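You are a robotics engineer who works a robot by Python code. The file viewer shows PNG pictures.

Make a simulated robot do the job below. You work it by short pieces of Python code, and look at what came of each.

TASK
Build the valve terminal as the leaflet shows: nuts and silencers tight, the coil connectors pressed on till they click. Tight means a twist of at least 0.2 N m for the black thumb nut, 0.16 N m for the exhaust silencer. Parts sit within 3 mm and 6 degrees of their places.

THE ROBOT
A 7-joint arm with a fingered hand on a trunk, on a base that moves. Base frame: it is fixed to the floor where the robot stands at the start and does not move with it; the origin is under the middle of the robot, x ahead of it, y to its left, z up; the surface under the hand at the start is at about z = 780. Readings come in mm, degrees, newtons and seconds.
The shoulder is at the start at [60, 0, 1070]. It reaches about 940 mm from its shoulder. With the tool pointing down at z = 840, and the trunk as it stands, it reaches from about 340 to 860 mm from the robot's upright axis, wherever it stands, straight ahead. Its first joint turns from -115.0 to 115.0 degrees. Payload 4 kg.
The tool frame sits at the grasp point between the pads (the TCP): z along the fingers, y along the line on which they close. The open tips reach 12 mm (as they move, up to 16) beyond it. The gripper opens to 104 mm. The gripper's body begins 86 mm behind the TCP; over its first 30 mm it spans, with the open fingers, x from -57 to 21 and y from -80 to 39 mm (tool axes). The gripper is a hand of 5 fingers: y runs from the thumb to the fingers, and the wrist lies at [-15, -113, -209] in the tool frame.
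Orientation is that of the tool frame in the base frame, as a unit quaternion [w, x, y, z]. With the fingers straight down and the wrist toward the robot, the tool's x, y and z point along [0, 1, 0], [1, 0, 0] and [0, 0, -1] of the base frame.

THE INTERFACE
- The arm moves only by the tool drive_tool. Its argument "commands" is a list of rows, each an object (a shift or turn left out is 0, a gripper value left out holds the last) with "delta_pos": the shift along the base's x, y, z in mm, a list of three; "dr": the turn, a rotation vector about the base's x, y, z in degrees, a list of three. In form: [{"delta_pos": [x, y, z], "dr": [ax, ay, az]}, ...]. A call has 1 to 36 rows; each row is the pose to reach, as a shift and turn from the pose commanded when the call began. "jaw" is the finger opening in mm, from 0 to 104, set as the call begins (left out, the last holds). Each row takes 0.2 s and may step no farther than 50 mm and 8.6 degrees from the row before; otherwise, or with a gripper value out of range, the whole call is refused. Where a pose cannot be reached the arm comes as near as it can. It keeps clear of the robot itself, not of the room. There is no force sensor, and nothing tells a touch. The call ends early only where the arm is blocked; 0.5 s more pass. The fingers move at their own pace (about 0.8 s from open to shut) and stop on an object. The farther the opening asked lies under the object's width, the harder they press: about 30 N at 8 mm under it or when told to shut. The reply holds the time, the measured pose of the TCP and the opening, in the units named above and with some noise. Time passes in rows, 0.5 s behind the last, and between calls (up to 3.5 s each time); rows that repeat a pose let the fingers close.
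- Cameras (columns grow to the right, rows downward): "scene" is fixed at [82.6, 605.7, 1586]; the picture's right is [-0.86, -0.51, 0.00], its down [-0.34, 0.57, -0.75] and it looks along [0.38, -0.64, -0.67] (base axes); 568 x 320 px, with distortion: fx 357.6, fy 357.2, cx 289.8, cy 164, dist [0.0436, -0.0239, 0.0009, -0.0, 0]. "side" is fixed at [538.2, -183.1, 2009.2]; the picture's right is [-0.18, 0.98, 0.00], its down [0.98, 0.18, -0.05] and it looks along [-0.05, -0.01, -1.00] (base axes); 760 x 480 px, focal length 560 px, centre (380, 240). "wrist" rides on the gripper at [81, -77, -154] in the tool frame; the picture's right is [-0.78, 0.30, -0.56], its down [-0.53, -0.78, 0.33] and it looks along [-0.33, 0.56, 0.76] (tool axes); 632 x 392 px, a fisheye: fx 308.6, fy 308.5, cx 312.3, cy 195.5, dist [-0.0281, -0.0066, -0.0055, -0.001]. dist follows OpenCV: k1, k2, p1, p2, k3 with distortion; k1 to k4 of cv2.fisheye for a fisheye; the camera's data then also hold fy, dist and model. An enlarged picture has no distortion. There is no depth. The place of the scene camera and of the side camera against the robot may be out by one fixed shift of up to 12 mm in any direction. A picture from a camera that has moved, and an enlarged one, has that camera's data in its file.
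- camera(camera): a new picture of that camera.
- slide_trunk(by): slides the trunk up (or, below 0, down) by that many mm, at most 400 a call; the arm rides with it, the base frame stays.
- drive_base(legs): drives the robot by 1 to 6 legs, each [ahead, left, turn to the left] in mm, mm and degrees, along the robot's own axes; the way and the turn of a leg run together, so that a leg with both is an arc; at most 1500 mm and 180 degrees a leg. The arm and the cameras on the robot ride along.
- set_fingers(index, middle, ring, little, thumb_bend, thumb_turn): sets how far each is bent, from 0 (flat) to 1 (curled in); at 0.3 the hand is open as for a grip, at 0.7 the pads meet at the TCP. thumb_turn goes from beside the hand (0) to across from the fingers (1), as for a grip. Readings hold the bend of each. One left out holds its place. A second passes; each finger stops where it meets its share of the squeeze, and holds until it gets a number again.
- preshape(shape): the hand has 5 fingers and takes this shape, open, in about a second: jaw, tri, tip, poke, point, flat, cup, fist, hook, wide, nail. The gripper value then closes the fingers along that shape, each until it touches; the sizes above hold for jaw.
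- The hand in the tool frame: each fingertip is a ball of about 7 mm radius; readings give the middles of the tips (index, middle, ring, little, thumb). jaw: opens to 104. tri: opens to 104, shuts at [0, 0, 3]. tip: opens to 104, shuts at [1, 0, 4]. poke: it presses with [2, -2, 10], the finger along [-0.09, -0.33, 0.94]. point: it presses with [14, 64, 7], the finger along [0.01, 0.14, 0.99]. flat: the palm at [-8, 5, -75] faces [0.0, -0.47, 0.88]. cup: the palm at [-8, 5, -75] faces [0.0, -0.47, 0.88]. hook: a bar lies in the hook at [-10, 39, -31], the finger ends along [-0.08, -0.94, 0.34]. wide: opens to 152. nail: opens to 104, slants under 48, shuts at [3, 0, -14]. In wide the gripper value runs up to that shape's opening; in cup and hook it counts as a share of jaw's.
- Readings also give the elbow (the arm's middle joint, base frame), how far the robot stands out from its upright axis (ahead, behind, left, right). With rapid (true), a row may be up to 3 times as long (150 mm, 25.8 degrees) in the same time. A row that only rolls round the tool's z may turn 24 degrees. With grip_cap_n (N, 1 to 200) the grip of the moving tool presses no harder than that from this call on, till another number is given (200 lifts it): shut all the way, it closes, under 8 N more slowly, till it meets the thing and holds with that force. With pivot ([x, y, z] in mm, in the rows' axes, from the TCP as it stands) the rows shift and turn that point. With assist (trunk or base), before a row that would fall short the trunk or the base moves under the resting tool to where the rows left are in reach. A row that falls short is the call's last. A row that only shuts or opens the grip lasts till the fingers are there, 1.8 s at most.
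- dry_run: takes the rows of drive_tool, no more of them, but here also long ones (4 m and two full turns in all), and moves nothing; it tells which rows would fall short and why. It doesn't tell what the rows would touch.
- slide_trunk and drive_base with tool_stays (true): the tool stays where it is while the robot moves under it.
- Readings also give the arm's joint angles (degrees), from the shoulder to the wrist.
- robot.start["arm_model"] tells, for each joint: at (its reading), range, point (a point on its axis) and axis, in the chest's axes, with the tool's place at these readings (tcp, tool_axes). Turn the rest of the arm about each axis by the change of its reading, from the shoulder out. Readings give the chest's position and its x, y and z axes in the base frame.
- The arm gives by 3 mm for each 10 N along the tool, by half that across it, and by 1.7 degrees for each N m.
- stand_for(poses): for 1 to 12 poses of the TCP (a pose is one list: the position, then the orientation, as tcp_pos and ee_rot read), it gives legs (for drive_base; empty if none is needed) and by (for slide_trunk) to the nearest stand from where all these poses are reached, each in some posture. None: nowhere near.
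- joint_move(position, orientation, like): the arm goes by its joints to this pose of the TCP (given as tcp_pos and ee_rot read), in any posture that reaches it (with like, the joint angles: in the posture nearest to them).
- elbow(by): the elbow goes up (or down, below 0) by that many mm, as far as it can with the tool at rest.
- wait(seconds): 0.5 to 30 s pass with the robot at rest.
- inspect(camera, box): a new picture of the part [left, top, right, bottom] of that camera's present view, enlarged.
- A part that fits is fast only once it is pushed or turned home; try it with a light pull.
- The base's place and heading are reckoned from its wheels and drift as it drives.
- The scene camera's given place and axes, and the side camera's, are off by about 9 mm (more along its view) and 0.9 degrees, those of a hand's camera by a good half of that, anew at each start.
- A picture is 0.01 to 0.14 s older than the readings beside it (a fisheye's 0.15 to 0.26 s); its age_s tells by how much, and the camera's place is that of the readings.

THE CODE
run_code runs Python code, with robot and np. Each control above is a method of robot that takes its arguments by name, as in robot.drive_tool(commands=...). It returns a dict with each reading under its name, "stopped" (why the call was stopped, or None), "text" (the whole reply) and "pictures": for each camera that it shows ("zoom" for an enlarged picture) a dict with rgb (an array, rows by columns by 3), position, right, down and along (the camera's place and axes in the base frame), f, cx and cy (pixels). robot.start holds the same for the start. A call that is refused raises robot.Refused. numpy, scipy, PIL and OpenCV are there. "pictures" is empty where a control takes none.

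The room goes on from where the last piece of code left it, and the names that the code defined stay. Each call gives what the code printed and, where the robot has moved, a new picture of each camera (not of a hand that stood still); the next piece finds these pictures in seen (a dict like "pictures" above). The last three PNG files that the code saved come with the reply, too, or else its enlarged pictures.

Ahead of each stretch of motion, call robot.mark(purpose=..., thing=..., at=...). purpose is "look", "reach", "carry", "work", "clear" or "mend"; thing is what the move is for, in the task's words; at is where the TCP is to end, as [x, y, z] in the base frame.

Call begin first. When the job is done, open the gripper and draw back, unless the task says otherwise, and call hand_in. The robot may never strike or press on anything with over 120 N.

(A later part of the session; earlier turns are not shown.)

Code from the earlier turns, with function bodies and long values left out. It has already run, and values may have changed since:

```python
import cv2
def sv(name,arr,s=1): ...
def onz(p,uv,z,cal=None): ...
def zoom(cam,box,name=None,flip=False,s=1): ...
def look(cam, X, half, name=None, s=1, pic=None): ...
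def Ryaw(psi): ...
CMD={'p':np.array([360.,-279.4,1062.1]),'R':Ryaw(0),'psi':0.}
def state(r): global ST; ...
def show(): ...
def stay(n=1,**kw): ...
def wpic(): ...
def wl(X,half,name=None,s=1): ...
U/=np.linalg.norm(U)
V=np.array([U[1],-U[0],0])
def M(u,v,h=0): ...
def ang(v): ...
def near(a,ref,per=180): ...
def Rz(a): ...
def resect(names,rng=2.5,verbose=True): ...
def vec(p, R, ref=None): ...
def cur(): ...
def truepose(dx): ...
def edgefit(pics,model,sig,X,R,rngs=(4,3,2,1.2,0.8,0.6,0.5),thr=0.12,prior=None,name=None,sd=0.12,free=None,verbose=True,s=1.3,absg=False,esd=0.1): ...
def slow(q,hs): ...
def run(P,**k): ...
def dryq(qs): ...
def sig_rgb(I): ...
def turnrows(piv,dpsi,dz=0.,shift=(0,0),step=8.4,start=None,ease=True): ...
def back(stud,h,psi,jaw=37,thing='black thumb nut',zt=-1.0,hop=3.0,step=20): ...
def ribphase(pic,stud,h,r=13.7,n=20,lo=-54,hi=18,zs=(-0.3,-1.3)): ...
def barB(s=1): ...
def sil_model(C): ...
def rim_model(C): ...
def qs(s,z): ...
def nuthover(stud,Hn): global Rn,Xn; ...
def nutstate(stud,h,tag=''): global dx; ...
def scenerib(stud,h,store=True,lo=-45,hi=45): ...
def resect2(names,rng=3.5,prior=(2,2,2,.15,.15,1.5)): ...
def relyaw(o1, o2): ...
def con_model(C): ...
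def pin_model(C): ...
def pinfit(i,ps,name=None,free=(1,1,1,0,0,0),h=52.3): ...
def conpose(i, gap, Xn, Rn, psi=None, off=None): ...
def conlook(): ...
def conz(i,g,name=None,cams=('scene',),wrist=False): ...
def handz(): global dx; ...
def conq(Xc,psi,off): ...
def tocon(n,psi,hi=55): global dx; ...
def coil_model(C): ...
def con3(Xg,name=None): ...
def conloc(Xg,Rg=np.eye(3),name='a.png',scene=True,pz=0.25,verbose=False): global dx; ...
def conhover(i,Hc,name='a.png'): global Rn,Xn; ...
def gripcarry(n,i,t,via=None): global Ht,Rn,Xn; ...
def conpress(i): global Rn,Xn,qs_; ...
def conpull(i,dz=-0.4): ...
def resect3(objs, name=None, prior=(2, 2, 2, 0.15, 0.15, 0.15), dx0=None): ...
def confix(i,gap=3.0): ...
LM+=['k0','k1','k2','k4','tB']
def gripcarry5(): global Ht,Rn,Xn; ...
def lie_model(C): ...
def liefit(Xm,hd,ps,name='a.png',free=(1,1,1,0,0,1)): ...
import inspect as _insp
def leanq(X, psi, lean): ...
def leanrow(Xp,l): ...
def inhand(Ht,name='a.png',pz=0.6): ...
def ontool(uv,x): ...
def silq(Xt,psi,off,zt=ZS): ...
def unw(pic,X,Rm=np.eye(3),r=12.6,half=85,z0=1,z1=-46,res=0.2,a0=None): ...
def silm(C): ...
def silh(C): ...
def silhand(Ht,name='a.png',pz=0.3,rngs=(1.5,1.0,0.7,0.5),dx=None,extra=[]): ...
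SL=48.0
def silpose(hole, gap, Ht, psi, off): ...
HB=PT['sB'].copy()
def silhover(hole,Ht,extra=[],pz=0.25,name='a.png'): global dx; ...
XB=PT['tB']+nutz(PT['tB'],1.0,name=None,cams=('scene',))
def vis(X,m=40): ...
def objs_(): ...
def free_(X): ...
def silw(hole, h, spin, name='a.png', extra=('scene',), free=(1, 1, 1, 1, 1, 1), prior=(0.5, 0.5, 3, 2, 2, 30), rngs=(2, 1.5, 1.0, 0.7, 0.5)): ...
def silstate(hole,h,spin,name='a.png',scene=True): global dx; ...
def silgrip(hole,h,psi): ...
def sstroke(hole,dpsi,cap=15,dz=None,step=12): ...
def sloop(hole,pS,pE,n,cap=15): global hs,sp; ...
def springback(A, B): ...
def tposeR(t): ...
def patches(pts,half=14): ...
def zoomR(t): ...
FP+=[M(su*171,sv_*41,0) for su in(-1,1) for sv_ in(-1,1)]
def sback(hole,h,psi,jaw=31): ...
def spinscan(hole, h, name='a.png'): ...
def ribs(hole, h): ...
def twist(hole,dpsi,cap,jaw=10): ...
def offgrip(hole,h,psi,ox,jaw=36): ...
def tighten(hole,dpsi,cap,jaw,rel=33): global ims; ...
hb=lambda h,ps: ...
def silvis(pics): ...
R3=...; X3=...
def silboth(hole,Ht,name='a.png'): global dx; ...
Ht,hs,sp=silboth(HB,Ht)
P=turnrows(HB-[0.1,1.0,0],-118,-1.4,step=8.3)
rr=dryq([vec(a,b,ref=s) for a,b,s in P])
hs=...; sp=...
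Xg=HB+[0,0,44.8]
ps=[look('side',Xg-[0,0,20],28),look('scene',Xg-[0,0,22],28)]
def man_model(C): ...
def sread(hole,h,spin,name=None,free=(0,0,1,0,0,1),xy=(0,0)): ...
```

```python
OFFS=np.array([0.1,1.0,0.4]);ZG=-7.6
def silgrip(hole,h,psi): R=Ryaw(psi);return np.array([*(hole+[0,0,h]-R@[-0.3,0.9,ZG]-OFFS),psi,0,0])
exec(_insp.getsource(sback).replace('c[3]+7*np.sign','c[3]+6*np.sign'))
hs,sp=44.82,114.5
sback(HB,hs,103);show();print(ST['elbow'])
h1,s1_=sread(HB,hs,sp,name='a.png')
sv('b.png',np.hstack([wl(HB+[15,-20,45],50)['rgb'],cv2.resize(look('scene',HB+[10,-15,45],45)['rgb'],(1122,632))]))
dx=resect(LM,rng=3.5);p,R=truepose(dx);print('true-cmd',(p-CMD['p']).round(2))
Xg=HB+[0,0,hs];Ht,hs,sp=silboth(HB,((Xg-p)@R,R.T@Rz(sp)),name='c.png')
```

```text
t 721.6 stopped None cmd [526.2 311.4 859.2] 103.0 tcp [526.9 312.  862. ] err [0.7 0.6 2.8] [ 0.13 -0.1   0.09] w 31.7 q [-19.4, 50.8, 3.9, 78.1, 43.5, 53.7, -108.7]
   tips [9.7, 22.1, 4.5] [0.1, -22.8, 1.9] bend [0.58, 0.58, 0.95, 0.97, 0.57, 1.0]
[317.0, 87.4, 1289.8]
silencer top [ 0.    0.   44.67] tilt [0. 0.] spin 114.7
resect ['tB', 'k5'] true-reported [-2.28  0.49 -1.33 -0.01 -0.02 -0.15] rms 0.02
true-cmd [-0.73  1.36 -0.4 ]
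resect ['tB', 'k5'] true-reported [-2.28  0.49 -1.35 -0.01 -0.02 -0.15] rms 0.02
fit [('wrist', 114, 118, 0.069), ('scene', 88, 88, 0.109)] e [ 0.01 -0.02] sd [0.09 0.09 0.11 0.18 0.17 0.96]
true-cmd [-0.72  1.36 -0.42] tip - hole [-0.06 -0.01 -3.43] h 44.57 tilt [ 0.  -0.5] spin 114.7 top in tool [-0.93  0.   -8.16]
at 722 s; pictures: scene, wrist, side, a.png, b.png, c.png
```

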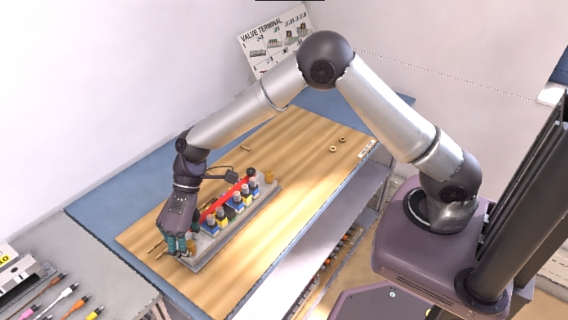

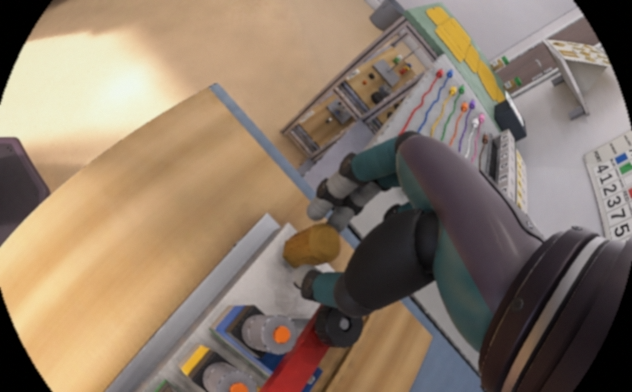

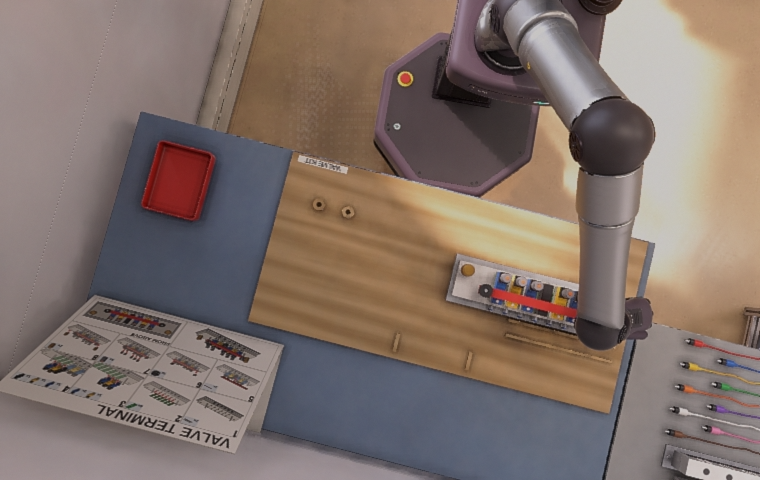

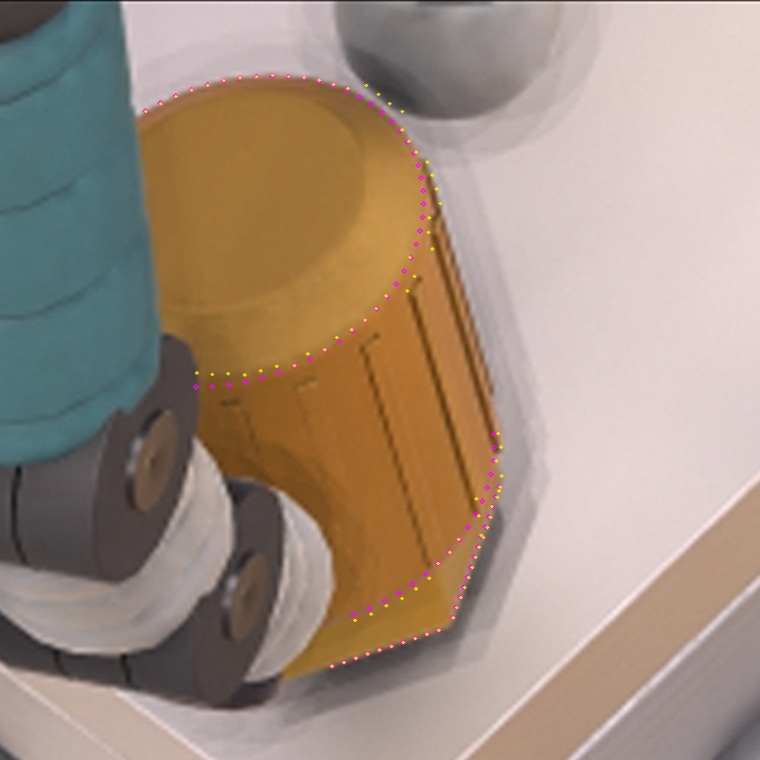

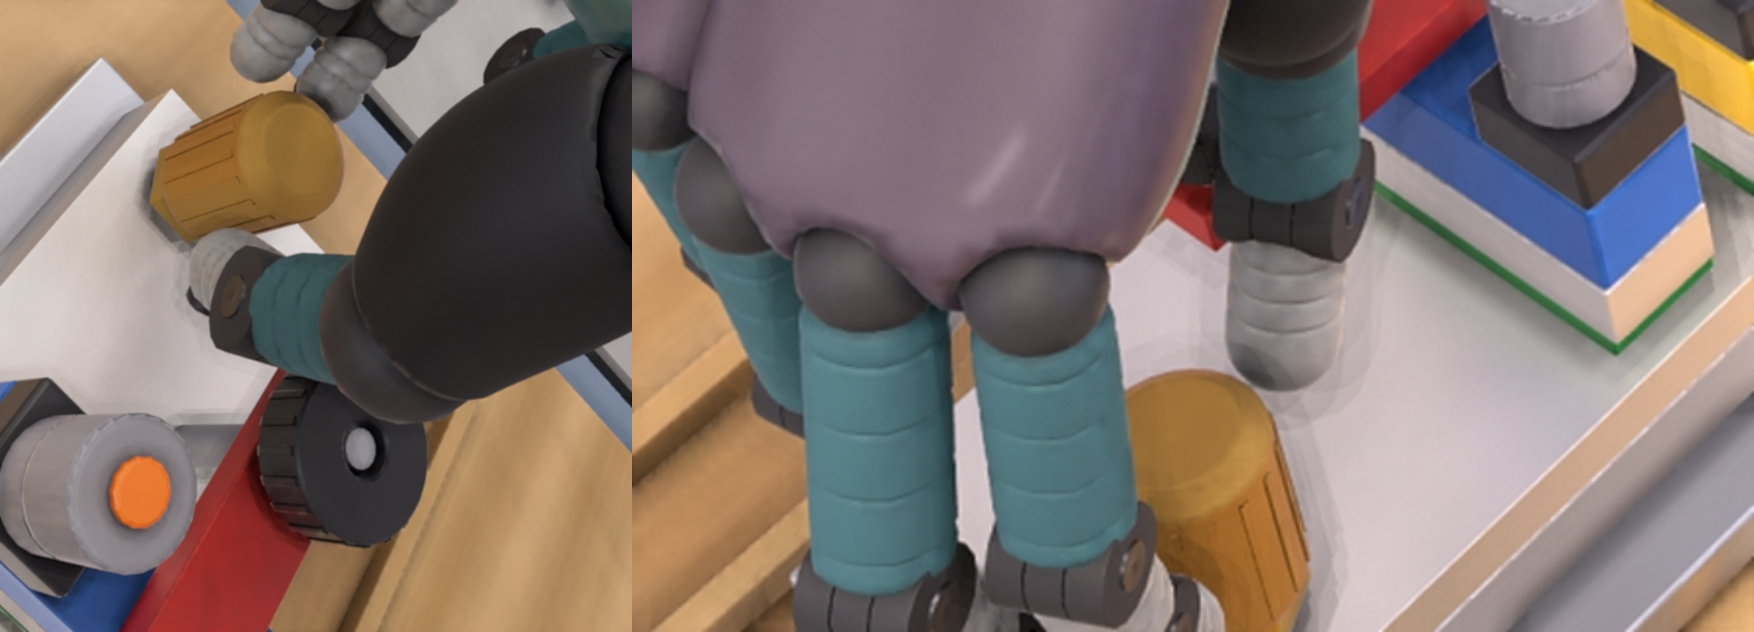

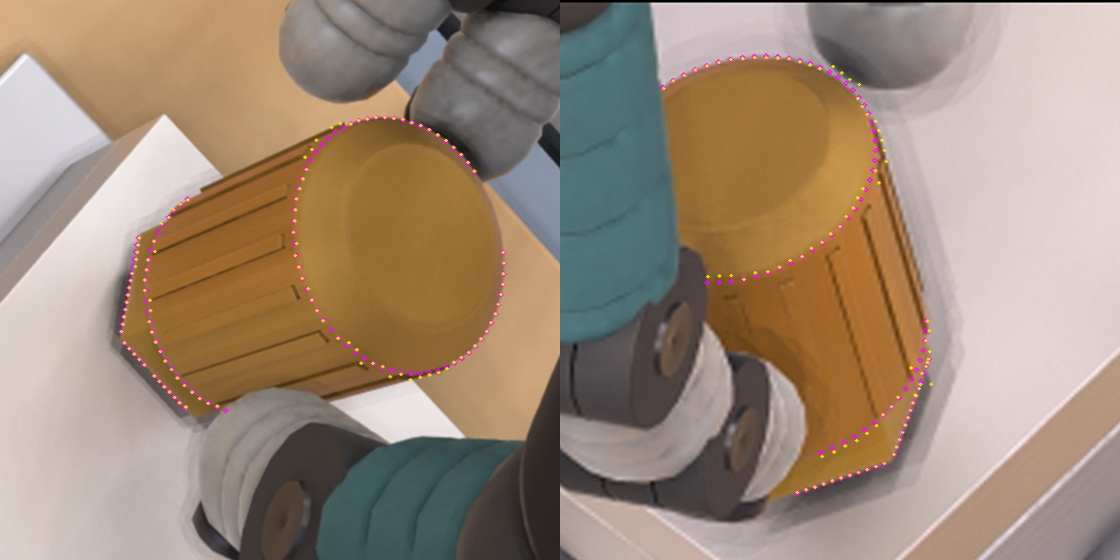

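```python
def sloop(hole,pS,pE,n,cap=15,first=True):
    global hs,sp
    for k in range(n):
        if k or first: sback(hole,hs,pS)
        dp=pE-CMD['psi'];sstroke(hole,dp,cap=cap,dz=dp/288-0.2)
        h1,s1_=sread(hole,hs+dp/288+0.15,sp+dp,name='a.png');h1-=0.15;slip=near(s1_,sp+dp,60)-(sp+dp);print('  dh',round(h1-hs,2),'slip',round(slip,1))
        stop=abs(h1-hs-dp/288)>0.22 or abs(slip)>9 or ST['fingertips'][4][0]<-2.1 or ST['stopped']
        hs,sp=h1,s1_
        if stop: print('STOP');break
hs=44.62
sloop(HB,103,-15,4,first=False);print(ST['elbow']);sv('b.png',look('side',XB+[-15,20,0],45)['rgb'])
```

```text
t 725.5 stopped None cmd [525.5 312.9 858.6] -15.0 tcp [526.8 312.9 860.5] err [1.3 0.  1.9] [-0.09 -0.07  0.05] w 19.1 q [-86.2, 70.0, -70.0, 93.5, 54.5, 34.9, 24.8]
   tips [9.8, 15.1, 3.0] [1.9, -15.0, 1.8] bend [0.64, 0.63, 1.0, 1.0, 0.63, 1.0]
[[9.8, 15.1, 3.0], [-9.0, 17.7, 3.6], [-25.3, -4.9, -64.8], [-36.0, -6.3, -70.0], [1.9, -15.0, 1.8]]
silencer top [ 0.    0.   44.26] tilt [0. 0.] spin -3.0
  dh -0.51 slip 0.3
t 733.1 stopped None cmd [525.5 312.9 857.9] -15.0 tcp [526.4 313.2 860.9] err [0.9 0.3 3. ] [ 0.03 -0.41  0.21] w 18.9 q [-86.5, 70.8, -70.9, 93.7, 56.2, 35.2, 23.8]
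   tips [9.0, 14.9, 4.1] [0.0, -16.1, 2.4] bend [0.64, 0.63, 1.0, 1.0, 0.62, 1.0]
[[9.0, 14.9, 4.1], [-8.5, 15.8, 3.5], [-25.0, -4.5, -65.0], [-37.0, -5.5, -70.3], [0.0, -16.1, 2.4]]
silencer top [ 0.    0.   43.65] tilt [0. 0.] spin -117.1
  dh -0.61 slip 3.8
t 740.2 stopped None cmd [525.5 312.9 857.3] -15.0 tcp [526.4 314.  859.7] err [0.9 1.1 2.4] [ 0.05 -0.25  0.05] w 18.8 q [-86.7, 71.4, -71.5, 93.7, 57.3, 35.6, 23.0]
   tips [8.4, 15.0, 3.9] [-0.1, -16.2, 1.9] bend [0.64, 0.63, 1.0, 1.0, 0.62, 1.0]
[[8.4, 15.0, 3.9], [-9.0, 16.5, 4.3], [-25.6, -3.7, -65.8], [-37.1, -6.6, -71.3], [-0.1, -16.2, 1.9]]
silencer top [ 0.    0.   43.35] tilt [0. 0.] spin 129.7
  dh -0.3 slip 4.9
t 747.2 stopped None cmd [525.5 312.9 857. ] -15.0 tcp [526.4 314.9 859.2] err [0.9 2.  2.2] [-0.23  0.11  0.05] w 20.0 q [-86.6, 71.7, -71.6, 93.3, 57.2, 36.3, 23.5]
   tips [8.6, 16.0, 2.7] [-0.3, -16.2, 2.8] bend [0.64, 0.63, 1.0, 1.0, 0.63, 1.0]
[[8.6, 16.0, 2.7], [-9.5, 16.3, 4.5], [-25.2, -4.1, -65.7], [-36.7, -4.6, -70.8], [-0.3, -16.2, 2.8]]
silencer top [ 0.    0.   43.39] tilt [0. 0.] spin 15.4
  dh 0.04 slip 3.7
STOP
[77.9, 333.7, 1180.4]
at 747 s; pictures: scene, wrist, side, a.png, b.png
```

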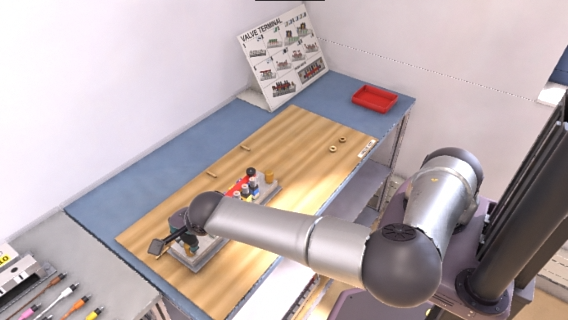

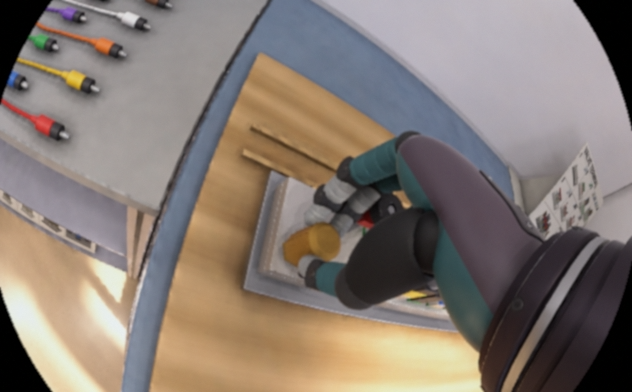

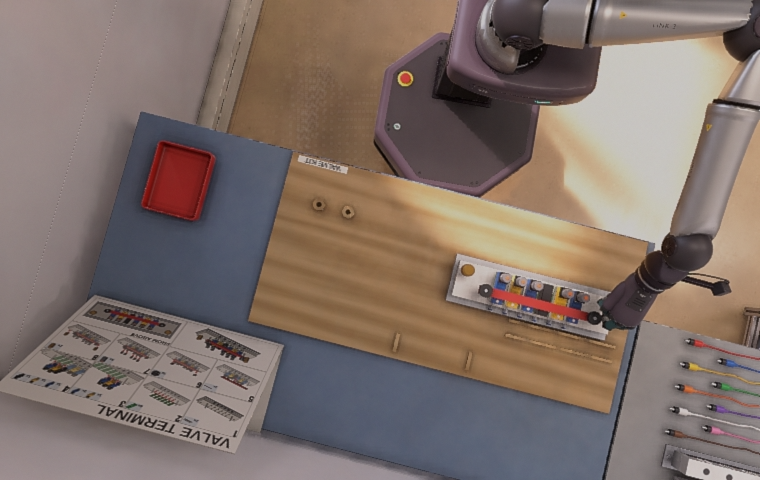

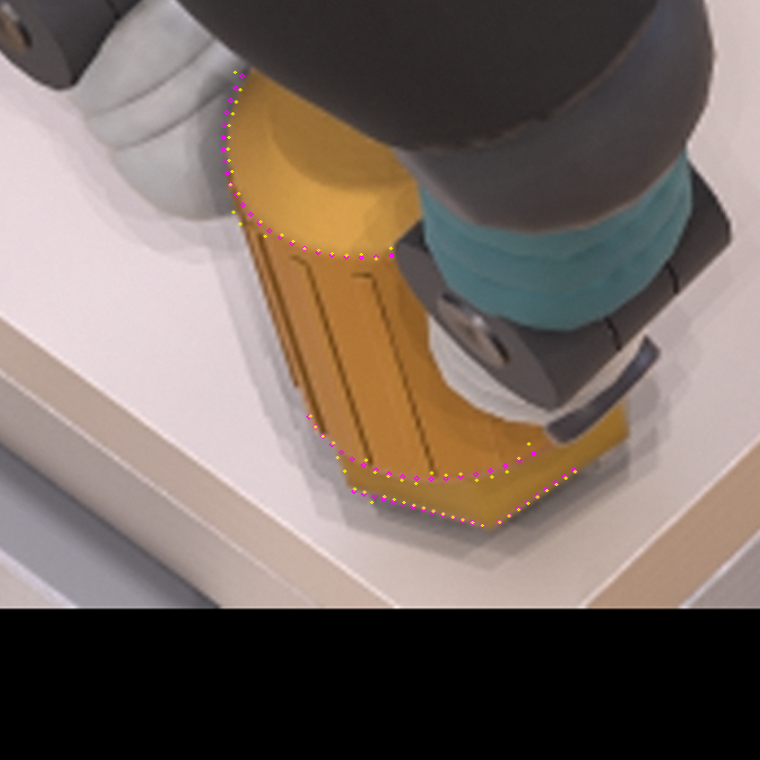

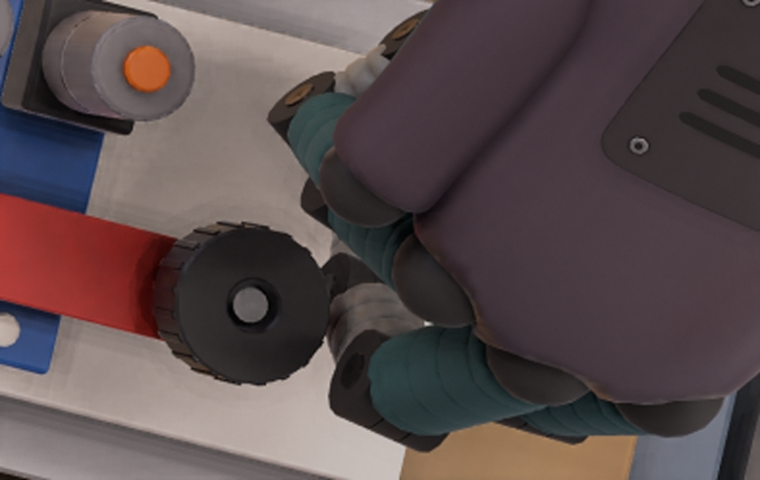

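```python
NB0=look('side',XB,20)
def smeasure(name='c.png'):
    global hs,sp,dx
    dx=resect(LM,rng=3.5,verbose=False);p,R=truepose(dx);Xg=HB+[0,0,hs];_,hs,sp=silboth(HB,((Xg-p)@R,R.T@Rz(sp)),name=name)
hs=43.0;sback(HB,hs,103);show();smeasure()
```

```text
t 750.5 stopped None cmd [526.2 311.4 857.4] 103.0 tcp [525.5 311.8 858.8] err [-0.7  0.4  1.4] [-0.24  0.09 -0.03] w 32.9 q [-27.2, 51.4, -8.3, 77.9, 53.3, 58.0, -113.2]
   tips [9.1, 21.3, 3.4] [0.2, -22.7, 2.7] bend [0.59, 0.58, 0.95, 0.96, 0.57, 1.0]
resect ['tB', 'k5'] true-reported [-2.74 -2.08  0.19  0.01 -0.06 -0.22] rms 0.026
fit [('wrist', 120, 124, 0.061), ('scene', 86, 86, 0.182)] e [ 0.01 -0.04] sd [0.09 0.09 0.12 0.19 0.17 1.01]
true-cmd [-0.75  1.2   0.66] tip - hole [-0.24 -0.27 -4.81] h 43.19 tilt [-0.1 -0.1] spin 13.4 top in tool [-0.65  0.24 -7.52]
at 750 s; pictures: scene, wrist, side, c.png
```

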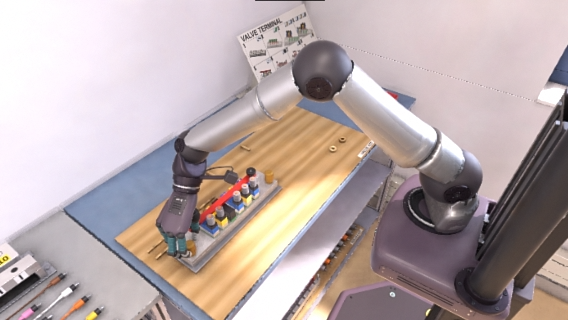

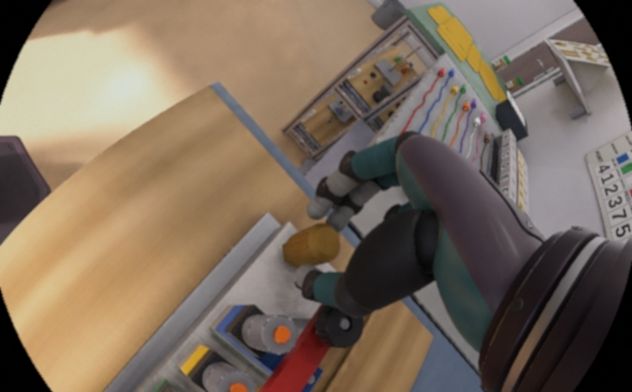

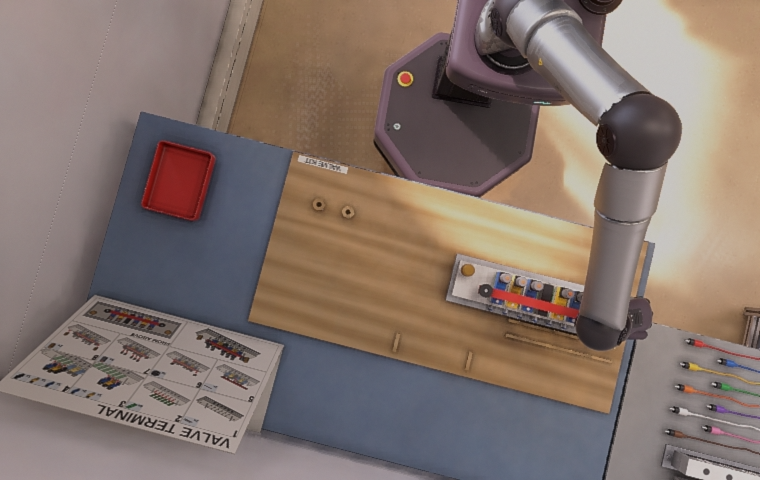

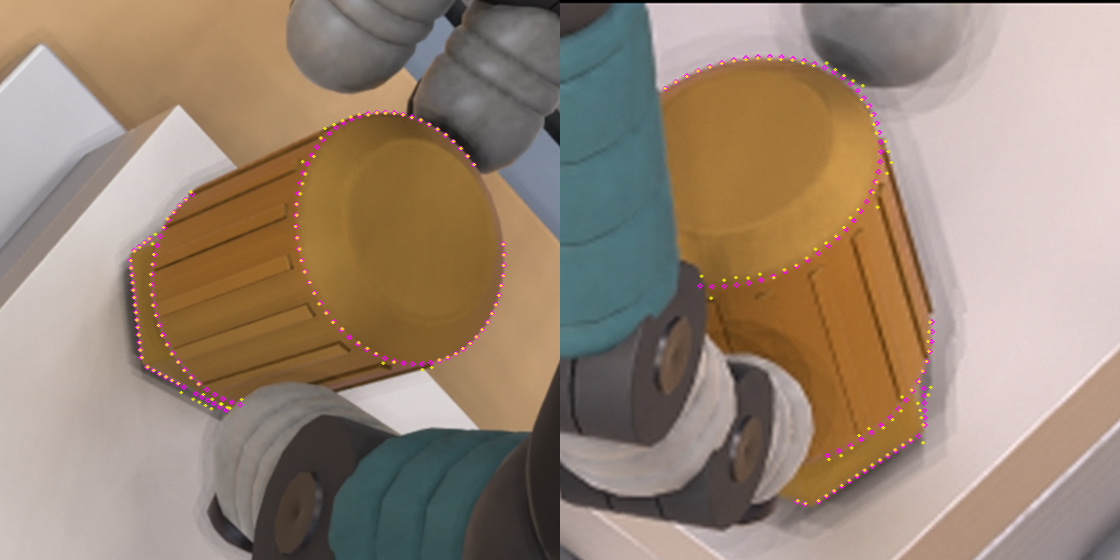

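```python
def sloop(hole,pS,pE,n,cap=15,first=True):
    global hs,sp
    for k in range(n):
        if k or first: sback(hole,hs,pS)
        dp=pE-CMD['psi'];sstroke(hole,dp,cap=cap,dz=dp/288-0.2)
        h1,s1_=sread(hole,hs+dp/288+0.15,sp+dp+3,name='a.png');slip=near(s1_,sp+dp,60)-(sp+dp)
        hs+=(dp+slip)/288;sp=s1_;print('  h by pitch',round(hs,2),'slip',round(slip,1))
        if abs(h1-0.15-hs)>0.5 or abs(slip)>9 or ST['fingertips'][4][0]<-2.1 or ST['stopped']: print('STOP');break
hs=43.1;sp=14
sloop(HB,103,-14,5,first=False)
```

```text
t 754.5 stopped None cmd [525.5 312.9 856.8] -14.0 tcp [526.5 313.5 859.2] err [1.  0.6 2.4] [-0.09 -0.07 -0.13] w 17.8 q [-86.4, 71.2, -71.0, 93.7, 57.6, 35.2, 22.0]
   tips [9.0, 14.7, 3.6] [0.6, -15.7, 2.7] bend [0.64, 0.63, 1.0, 1.0, 0.63, 1.0]
[[9.0, 14.7, 3.6], [-9.4, 16.4, 3.6], [-24.6, -4.2, -64.6], [-36.7, -6.5, -70.4], [0.6, -15.7, 2.7]]
silencer top [ 0.    0.   42.83] tilt [0. 0.] spin -100.6
  h by pitch 42.7 slip 2.4
t 761.4 stopped None cmd [525.5 312.9 856.5] -14.0 tcp [526.  315.2 859.1] err [0.5 2.3 2.6] [ 0.19 -0.43  0.03] w 17.7 q [-86.7, 71.2, -71.3, 94.1, 58.7, 35.0, 21.1]
   tips [8.9, 14.3, 4.1] [0.3, -15.9, 2.3] bend [0.64, 0.63, 1.0, 1.0, 0.62, 1.0]
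[[8.9, 14.3, 4.1], [-8.2, 15.8, 3.8], [-25.3, -5.6, -65.3], [-36.8, -5.1, -70.3], [0.3, -15.9, 2.3]]
silencer top [ 0.    0.   42.38] tilt [0. 0.] spin 143.7
  h by pitch 42.3 slip 1.2
t 768.3 stopped None cmd [525.5 312.9 856.1] -14.0 tcp [526.1 314.5 858. ] err [0.6 1.6 1.9] [0.02 0.16 0.03] w 18.0 q [-86.3, 71.2, -70.9, 93.7, 58.1, 35.3, 21.4]
   tips [8.2, 14.3, 4.1] [0.3, -16.2, 3.3] bend [0.64, 0.64, 1.0, 1.0, 0.63, 1.0]
[[8.2, 14.3, 4.1], [-9.3, 16.2, 3.6], [-24.9, -4.7, -65.1], [-36.9, -6.1, -69.8], [0.3, -16.2, 3.3]]
silencer top [ 0.    0.   41.88] tilt [0. 0.] spin 27.9
  h by pitch 41.9 slip 1.2
t 775.6 stopped None cmd [525.5 312.9 855.7] -14.0 tcp [526.3 315.4 856.9] err [0.8 2.5 1.2] [ 0.03 -0.41 -0.13] w 17.8 q [-86.8, 71.6, -71.3, 94.0, 58.6, 35.0, 21.5]
   tips [8.3, 14.5, 4.1] [0.0, -15.7, 3.6] bend [0.63, 0.63, 1.0, 1.0, 0.63, 1.0]
[[8.3, 14.5, 4.1], [-8.9, 17.3, 2.8], [-25.0, -5.0, -66.5], [-36.4, -4.8, -70.0], [0.0, -15.7, 3.6]]
silencer top [ 0.    0.   41.67] tilt [0. 0.] spin -86.8
  h by pitch 41.5 slip 2.3
t 783.2 stopped None cmd [525.5 312.9 855.3] -14.0 tcp [527.1 320.3 858.5] err [1.6 7.4 3.2] [ 0.56 -0.72  0.19] w 14.4 q [-86.6, 70.8, -70.8, 93.8, 58.3, 34.4, 21.6]
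   tips [8.8, 9.1, 3.9] [7.0, -12.3, 2.4] bend [0.69, 0.61, 1.0, 1.0, 0.64, 0.98]
[[8.8, 9.1, 3.9], [-9.3, 18.7, 5.1], [-25.8, -4.9, -64.3], [-36.6, -6.7, -69.4], [7.0, -12.3, 2.4]]
silencer top [ 0.    0.   40.33] tilt [0. 0.] spin 163.0
  h by pitch 41.12 slip 6.8
STOP
at 783 s; pictures: scene, wrist, side, a.png
```

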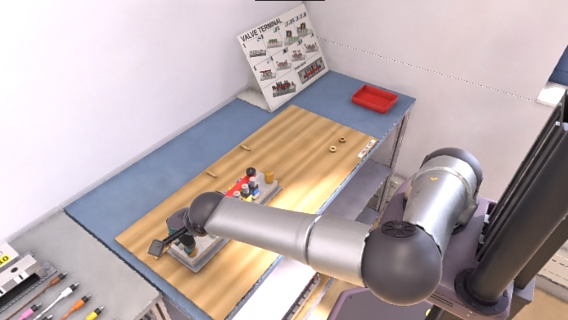

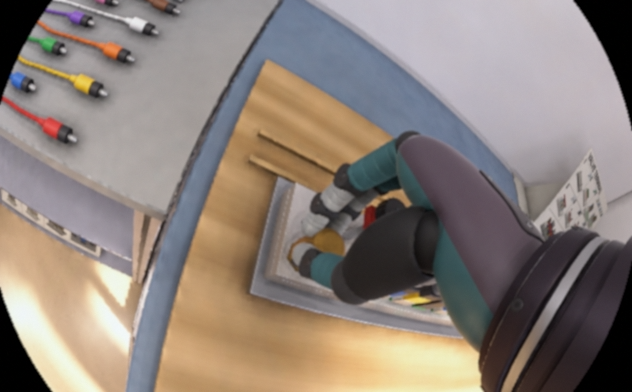

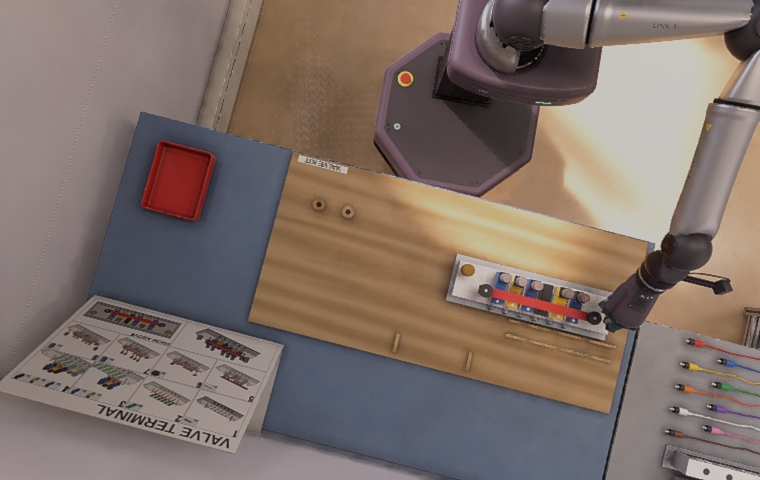

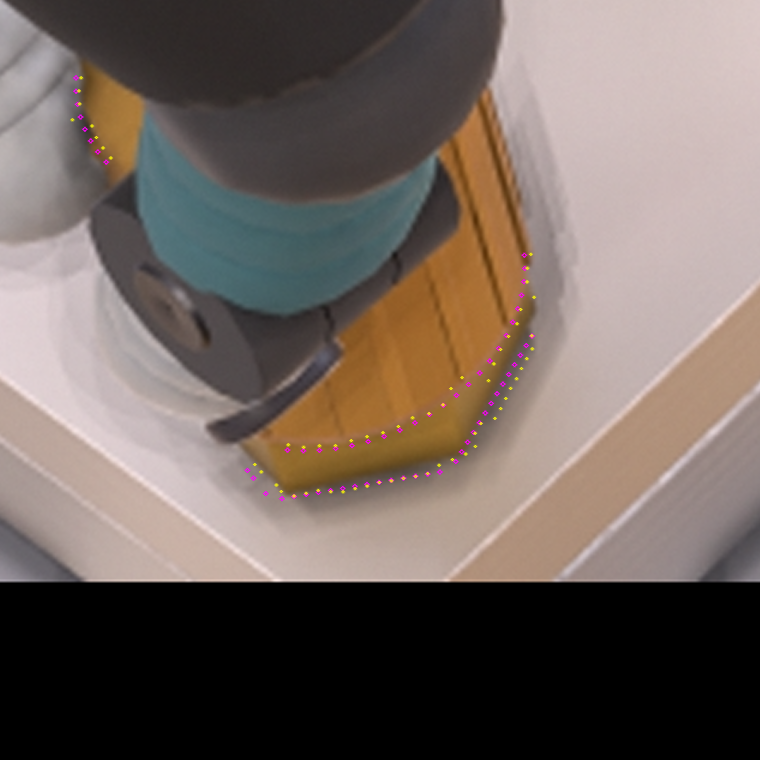

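```python
sback(HB,41.1,103,jaw=31);show();hs=41.0;smeasure()
sv('b.png',np.hstack([NB0['rgb'][:,140:620],look('side',XB,20)['rgb'][:,140:620]]))
ims=[];r0=ribs(HB,41.0);sread(HB,41,sp,name='a.png')
```

```text
t 786.5 stopped None cmd [526.2 311.4 855.5] 103.0 tcp [525.9 312.  858.2] err [-0.3  0.6  2.7] [-0.11 -0.01  0.21] w 32.2 q [-28.0, 51.6, -9.5, 77.9, 54.3, 58.4, -113.9]
   tips [8.4, 22.7, 4.3] [-0.1, -22.7, 3.7] bend [0.58, 0.57, 0.95, 0.97, 0.57, 1.0]
resect ['tB', 'k5'] true-reported [-1.47 -0.94  0.33  0.01 -0.06 -0.16] rms 0.025
fit [('wrist', 120, 123, 0.083), ('scene', 94, 94, 0.244)] e [ 0.02 -0.01] sd [0.08 0.09 0.11 0.21 0.17 1.32]
true-cmd [-0.59  1.6   1.02] tip - hole [-1.07 -0.39 -6.62] h 41.38 tilt [ 0.9 -0.4] spin 165.3 top in tool [-0.33 -0.47 -7.26]
rib 17.6 amp 1.12
silencer top [ 0.   0.  41.1] tilt [0. 0.] spin 166.6
at 786 s; pictures: scene, wrist, side, c.png, b.png, a.png
```

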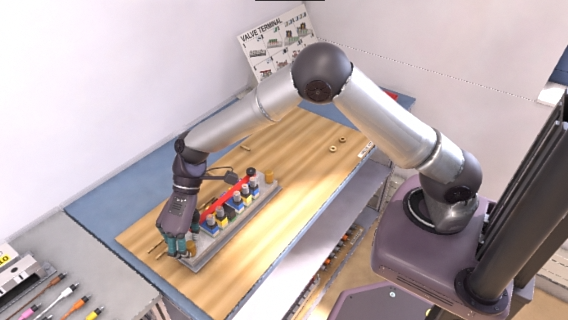

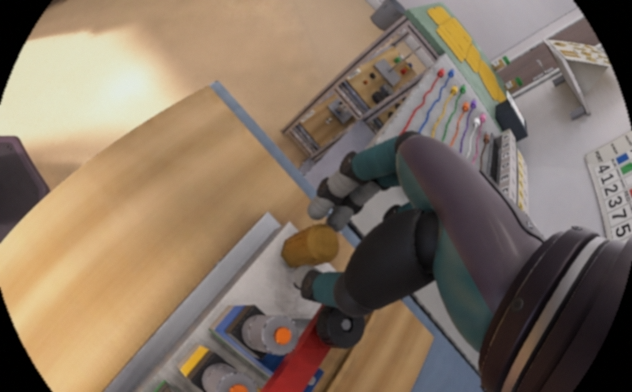

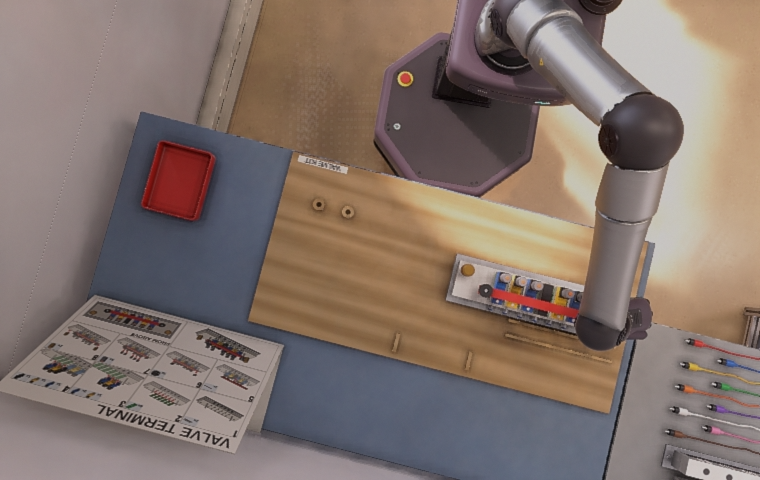

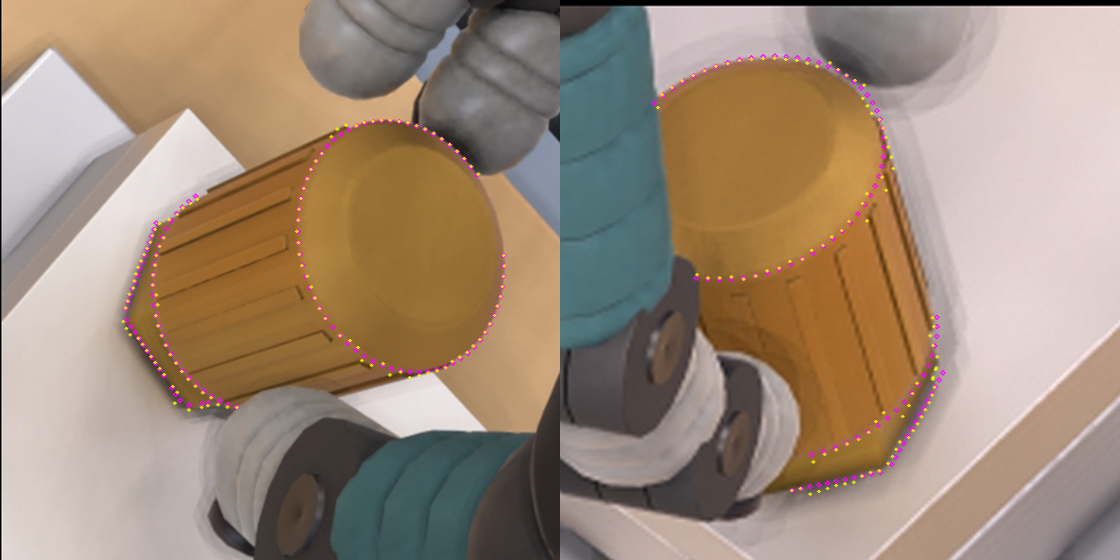

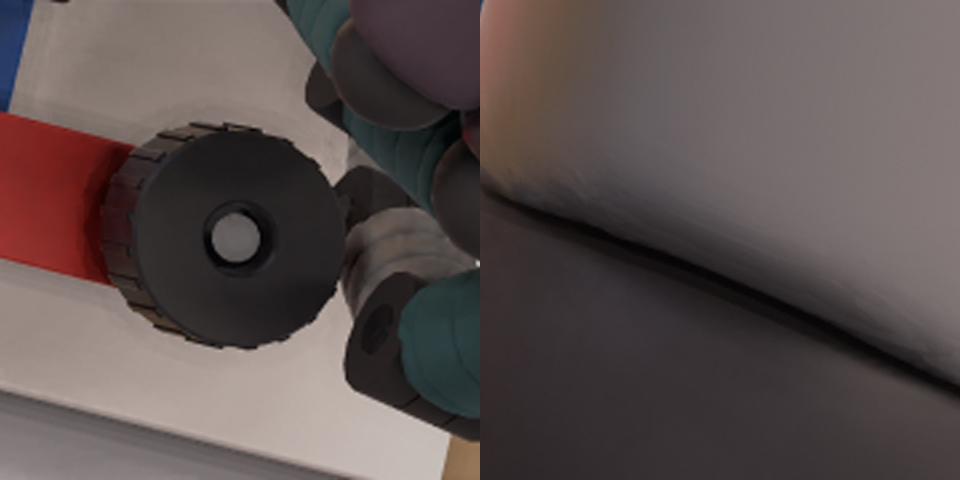

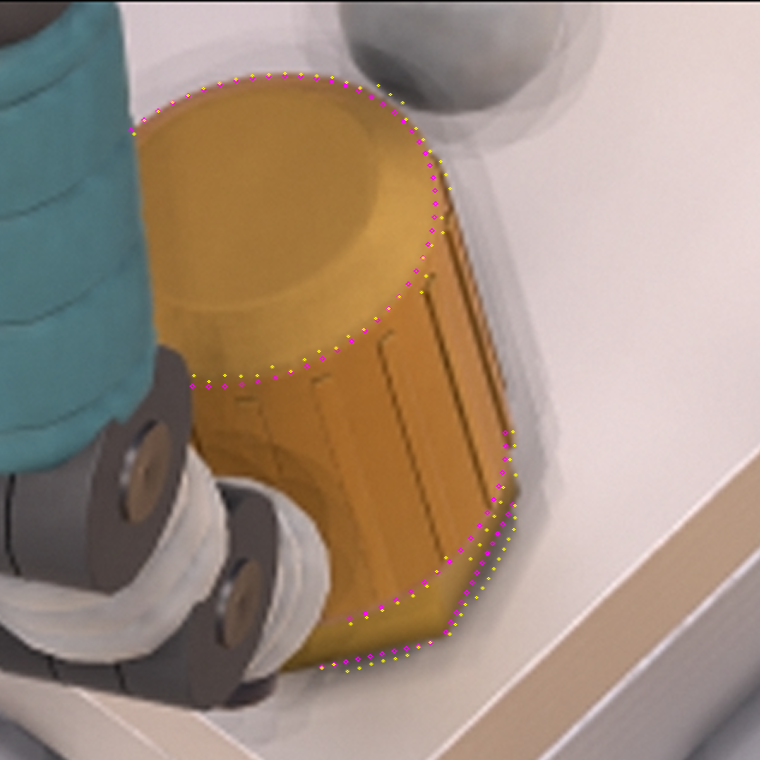

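```python
q=cur();q[:3]+=CMD['R']@[1.6,-0.9,0];q[2]-=1.0
robot.mark(purpose='work',thing='exhaust silencer (tighten)',at=[float(v) for v in q[:3]])
run(slow(q,(0,)))
ims=[];r0=ribs(HB,41.0)
twist(HB,-24,24,jaw=9);r1=ribs(HB,41.0);sv('b.png',np.vstack(ims))
sread(HB,41,sp-10,name='a.png');wl(HB+[0,0,25],35,'c.png');
```

```text
t 787.2 stopped None cmd [524.8 310.2 854.5] 103.0 tcp [525.6 310.9 856.2] err [0.8 0.7 1.7] [-0.13  0.1   0.21] w 32.2 q [-27.9, 51.5, -9.5, 78.3, 54.4, 58.2, -114.1]
   tips [8.4, 22.7, 4.3] [-0.1, -22.7, 3.7] bend [0.58, 0.57, 0.95, 0.97, 0.57, 1.0]
rib 17.2 amp 1.79
t 789.9 stopped None cmd [524.1 311.  854.4] 79.0 tcp [521.7 313.2 856.4] err [-2.4  2.2  2. ] [0.15 0.33 0.56] w 15.1 q [-30.4, 46.2, -10.2, 89.6, 65.6, 41.5, -105.1]
   tips [8.2, 10.3, 3.4] [-2.2, -15.7, 2.6] bend [0.68, 0.61, 1.0, 1.0, 0.63, 1.0]
[[8.2, 10.3, 3.4], [-7.4, 18.0, 4.1], [-25.4, -3.9, -66.0], [-36.7, -5.8, -68.7], [-2.2, -15.7, 2.6]]
rib 4.3 amp 0.16
silencer top [ 0.  0. 41.] tilt [0. 0.] spin 154.4
at 790 s; pictures: scene, wrist, side, b.png, a.png, c.png
```

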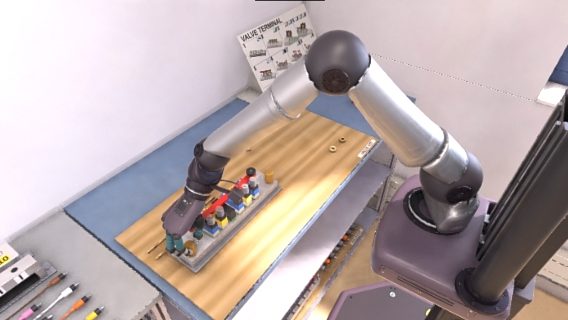

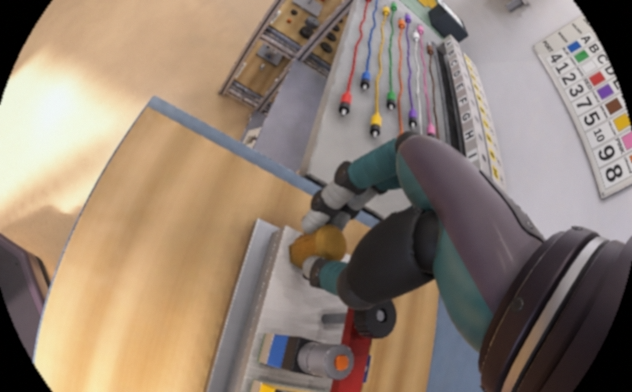

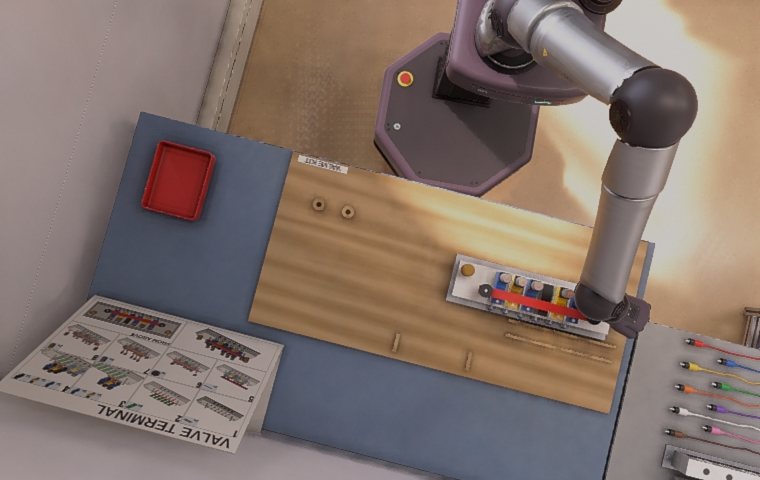

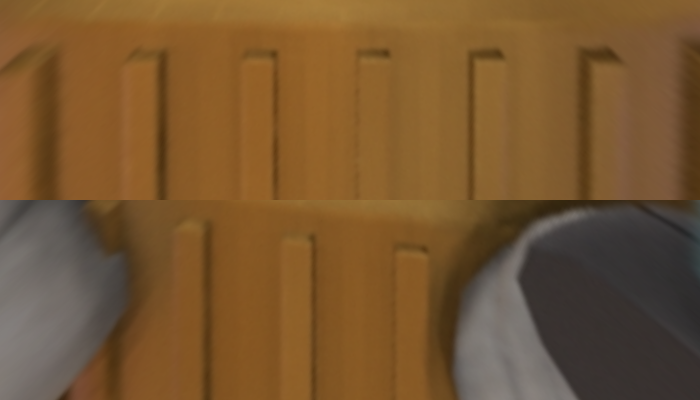

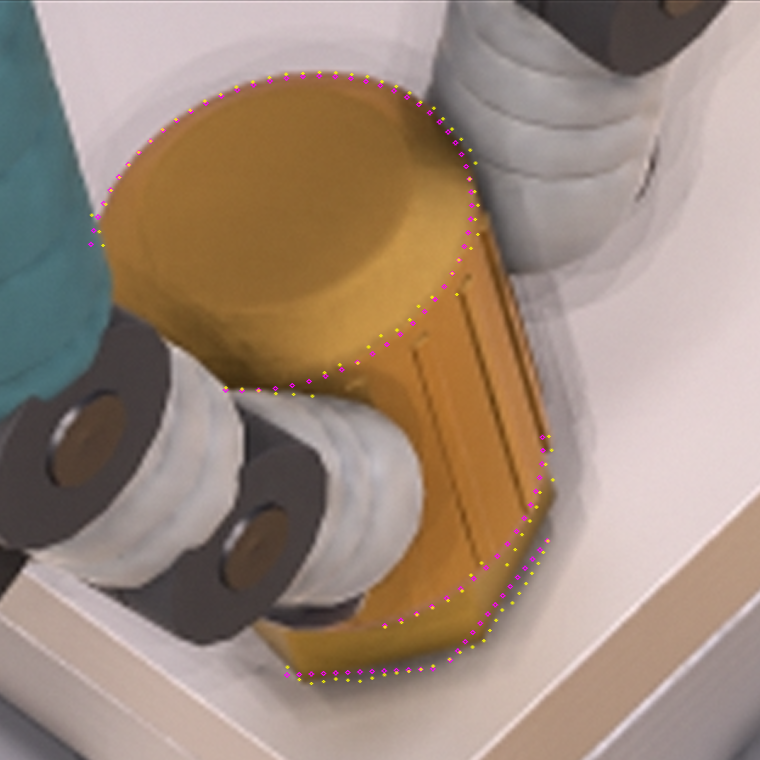

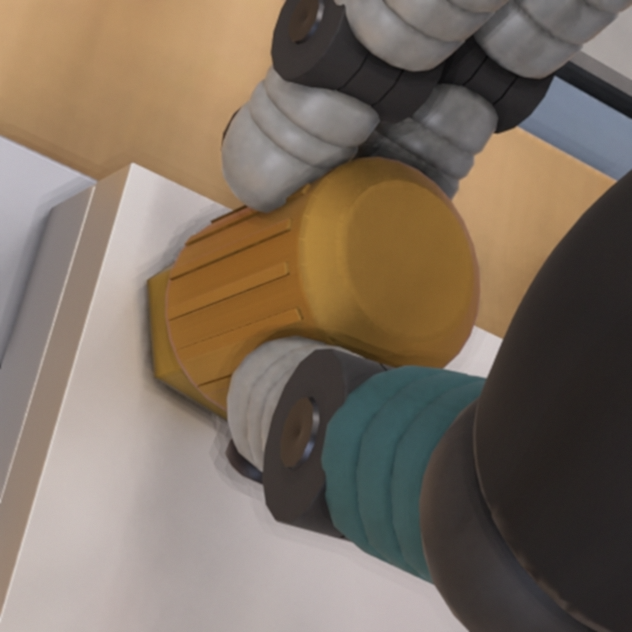

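```python
wpic();ex=[]
for uv in[(345,108),(375,125),(415,118),(153,98),(225,92),(256,222)]:
    z_=zoom('wrist',[uv[0]-15,uv[1]-15,uv[0]+15,uv[1]+15]);h_,w_=z_['rgb'].shape[:2];ex.append(onz(z_,np.array([w_/2,h_/2]),786. if uv!=(225,92) else 300.))
print(np.round(ex))
FP2=FP+[M(171,-41,0)*1+[0.01,0,0]]+ex[:4]+[ex[5]]
_f=free_
def free_(X): return _f(X) or np.allclose(X,XB)
A_=patches(FP2);sv('b.png',np.hstack([cv2.resize(t['rgb'],(190,190)) for _,t in A_]))
robot.mark(purpose='clear',thing='exhaust silencer',at=[float(v) for v in CMD['p']])
stay(1,jaw=36);B_=patches(FP2);x=springback(A_,B_);print('shift in tool',(-x[:3]@CMD['R']).round(2),'turn in tool',(-x[3:]@CMD['R']).round(2))
ims=ims[:1];r2=ribs(HB,41.0);sv('c.png',np.vstack(ims));sread(HB,41,163,name='a.png')
```

```text
[[574. 526. 786.]
 [624. 530. 786.]
 [712. 606. 786.]
 [375. 412. 786.]
 [451. 906. 300.]
 [501. 342. 786.]]
t 791.4 stopped None cmd [524.1 311.  854.4] 79.0 tcp [523.3 311.8 856.5] err [-0.8  0.8  2.1] [0.03 0.34 0.1 ] w 38.3 q [-30.5, 46.1, -10.4, 89.5, 65.6, 41.3, -104.8]
   tips [9.3, 25.6, 3.6] [-1.1, -26.3, 1.6] bend [0.57, 0.56, 0.96, 0.97, 0.54, 1.0]
skip [555. 271. 880.] 0.8534293
4 patches; motion [ 2.07 -0.97  0.21 -0.16 -0.18 -0.42] sd [0.16 0.03 0.23 0.05 0.06 0.03] -> N m 0.24
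shift in tool [2.22 0.55 0.21] turn in tool [-0.13  0.21 -0.42]
rib 17.3 amp 1.26
silencer top [ 0.    0.   41.08] tilt [0. 0.] spin 168.3
at 791 s; pictures: scene, wrist, side, b.png, c.png, a.png
```

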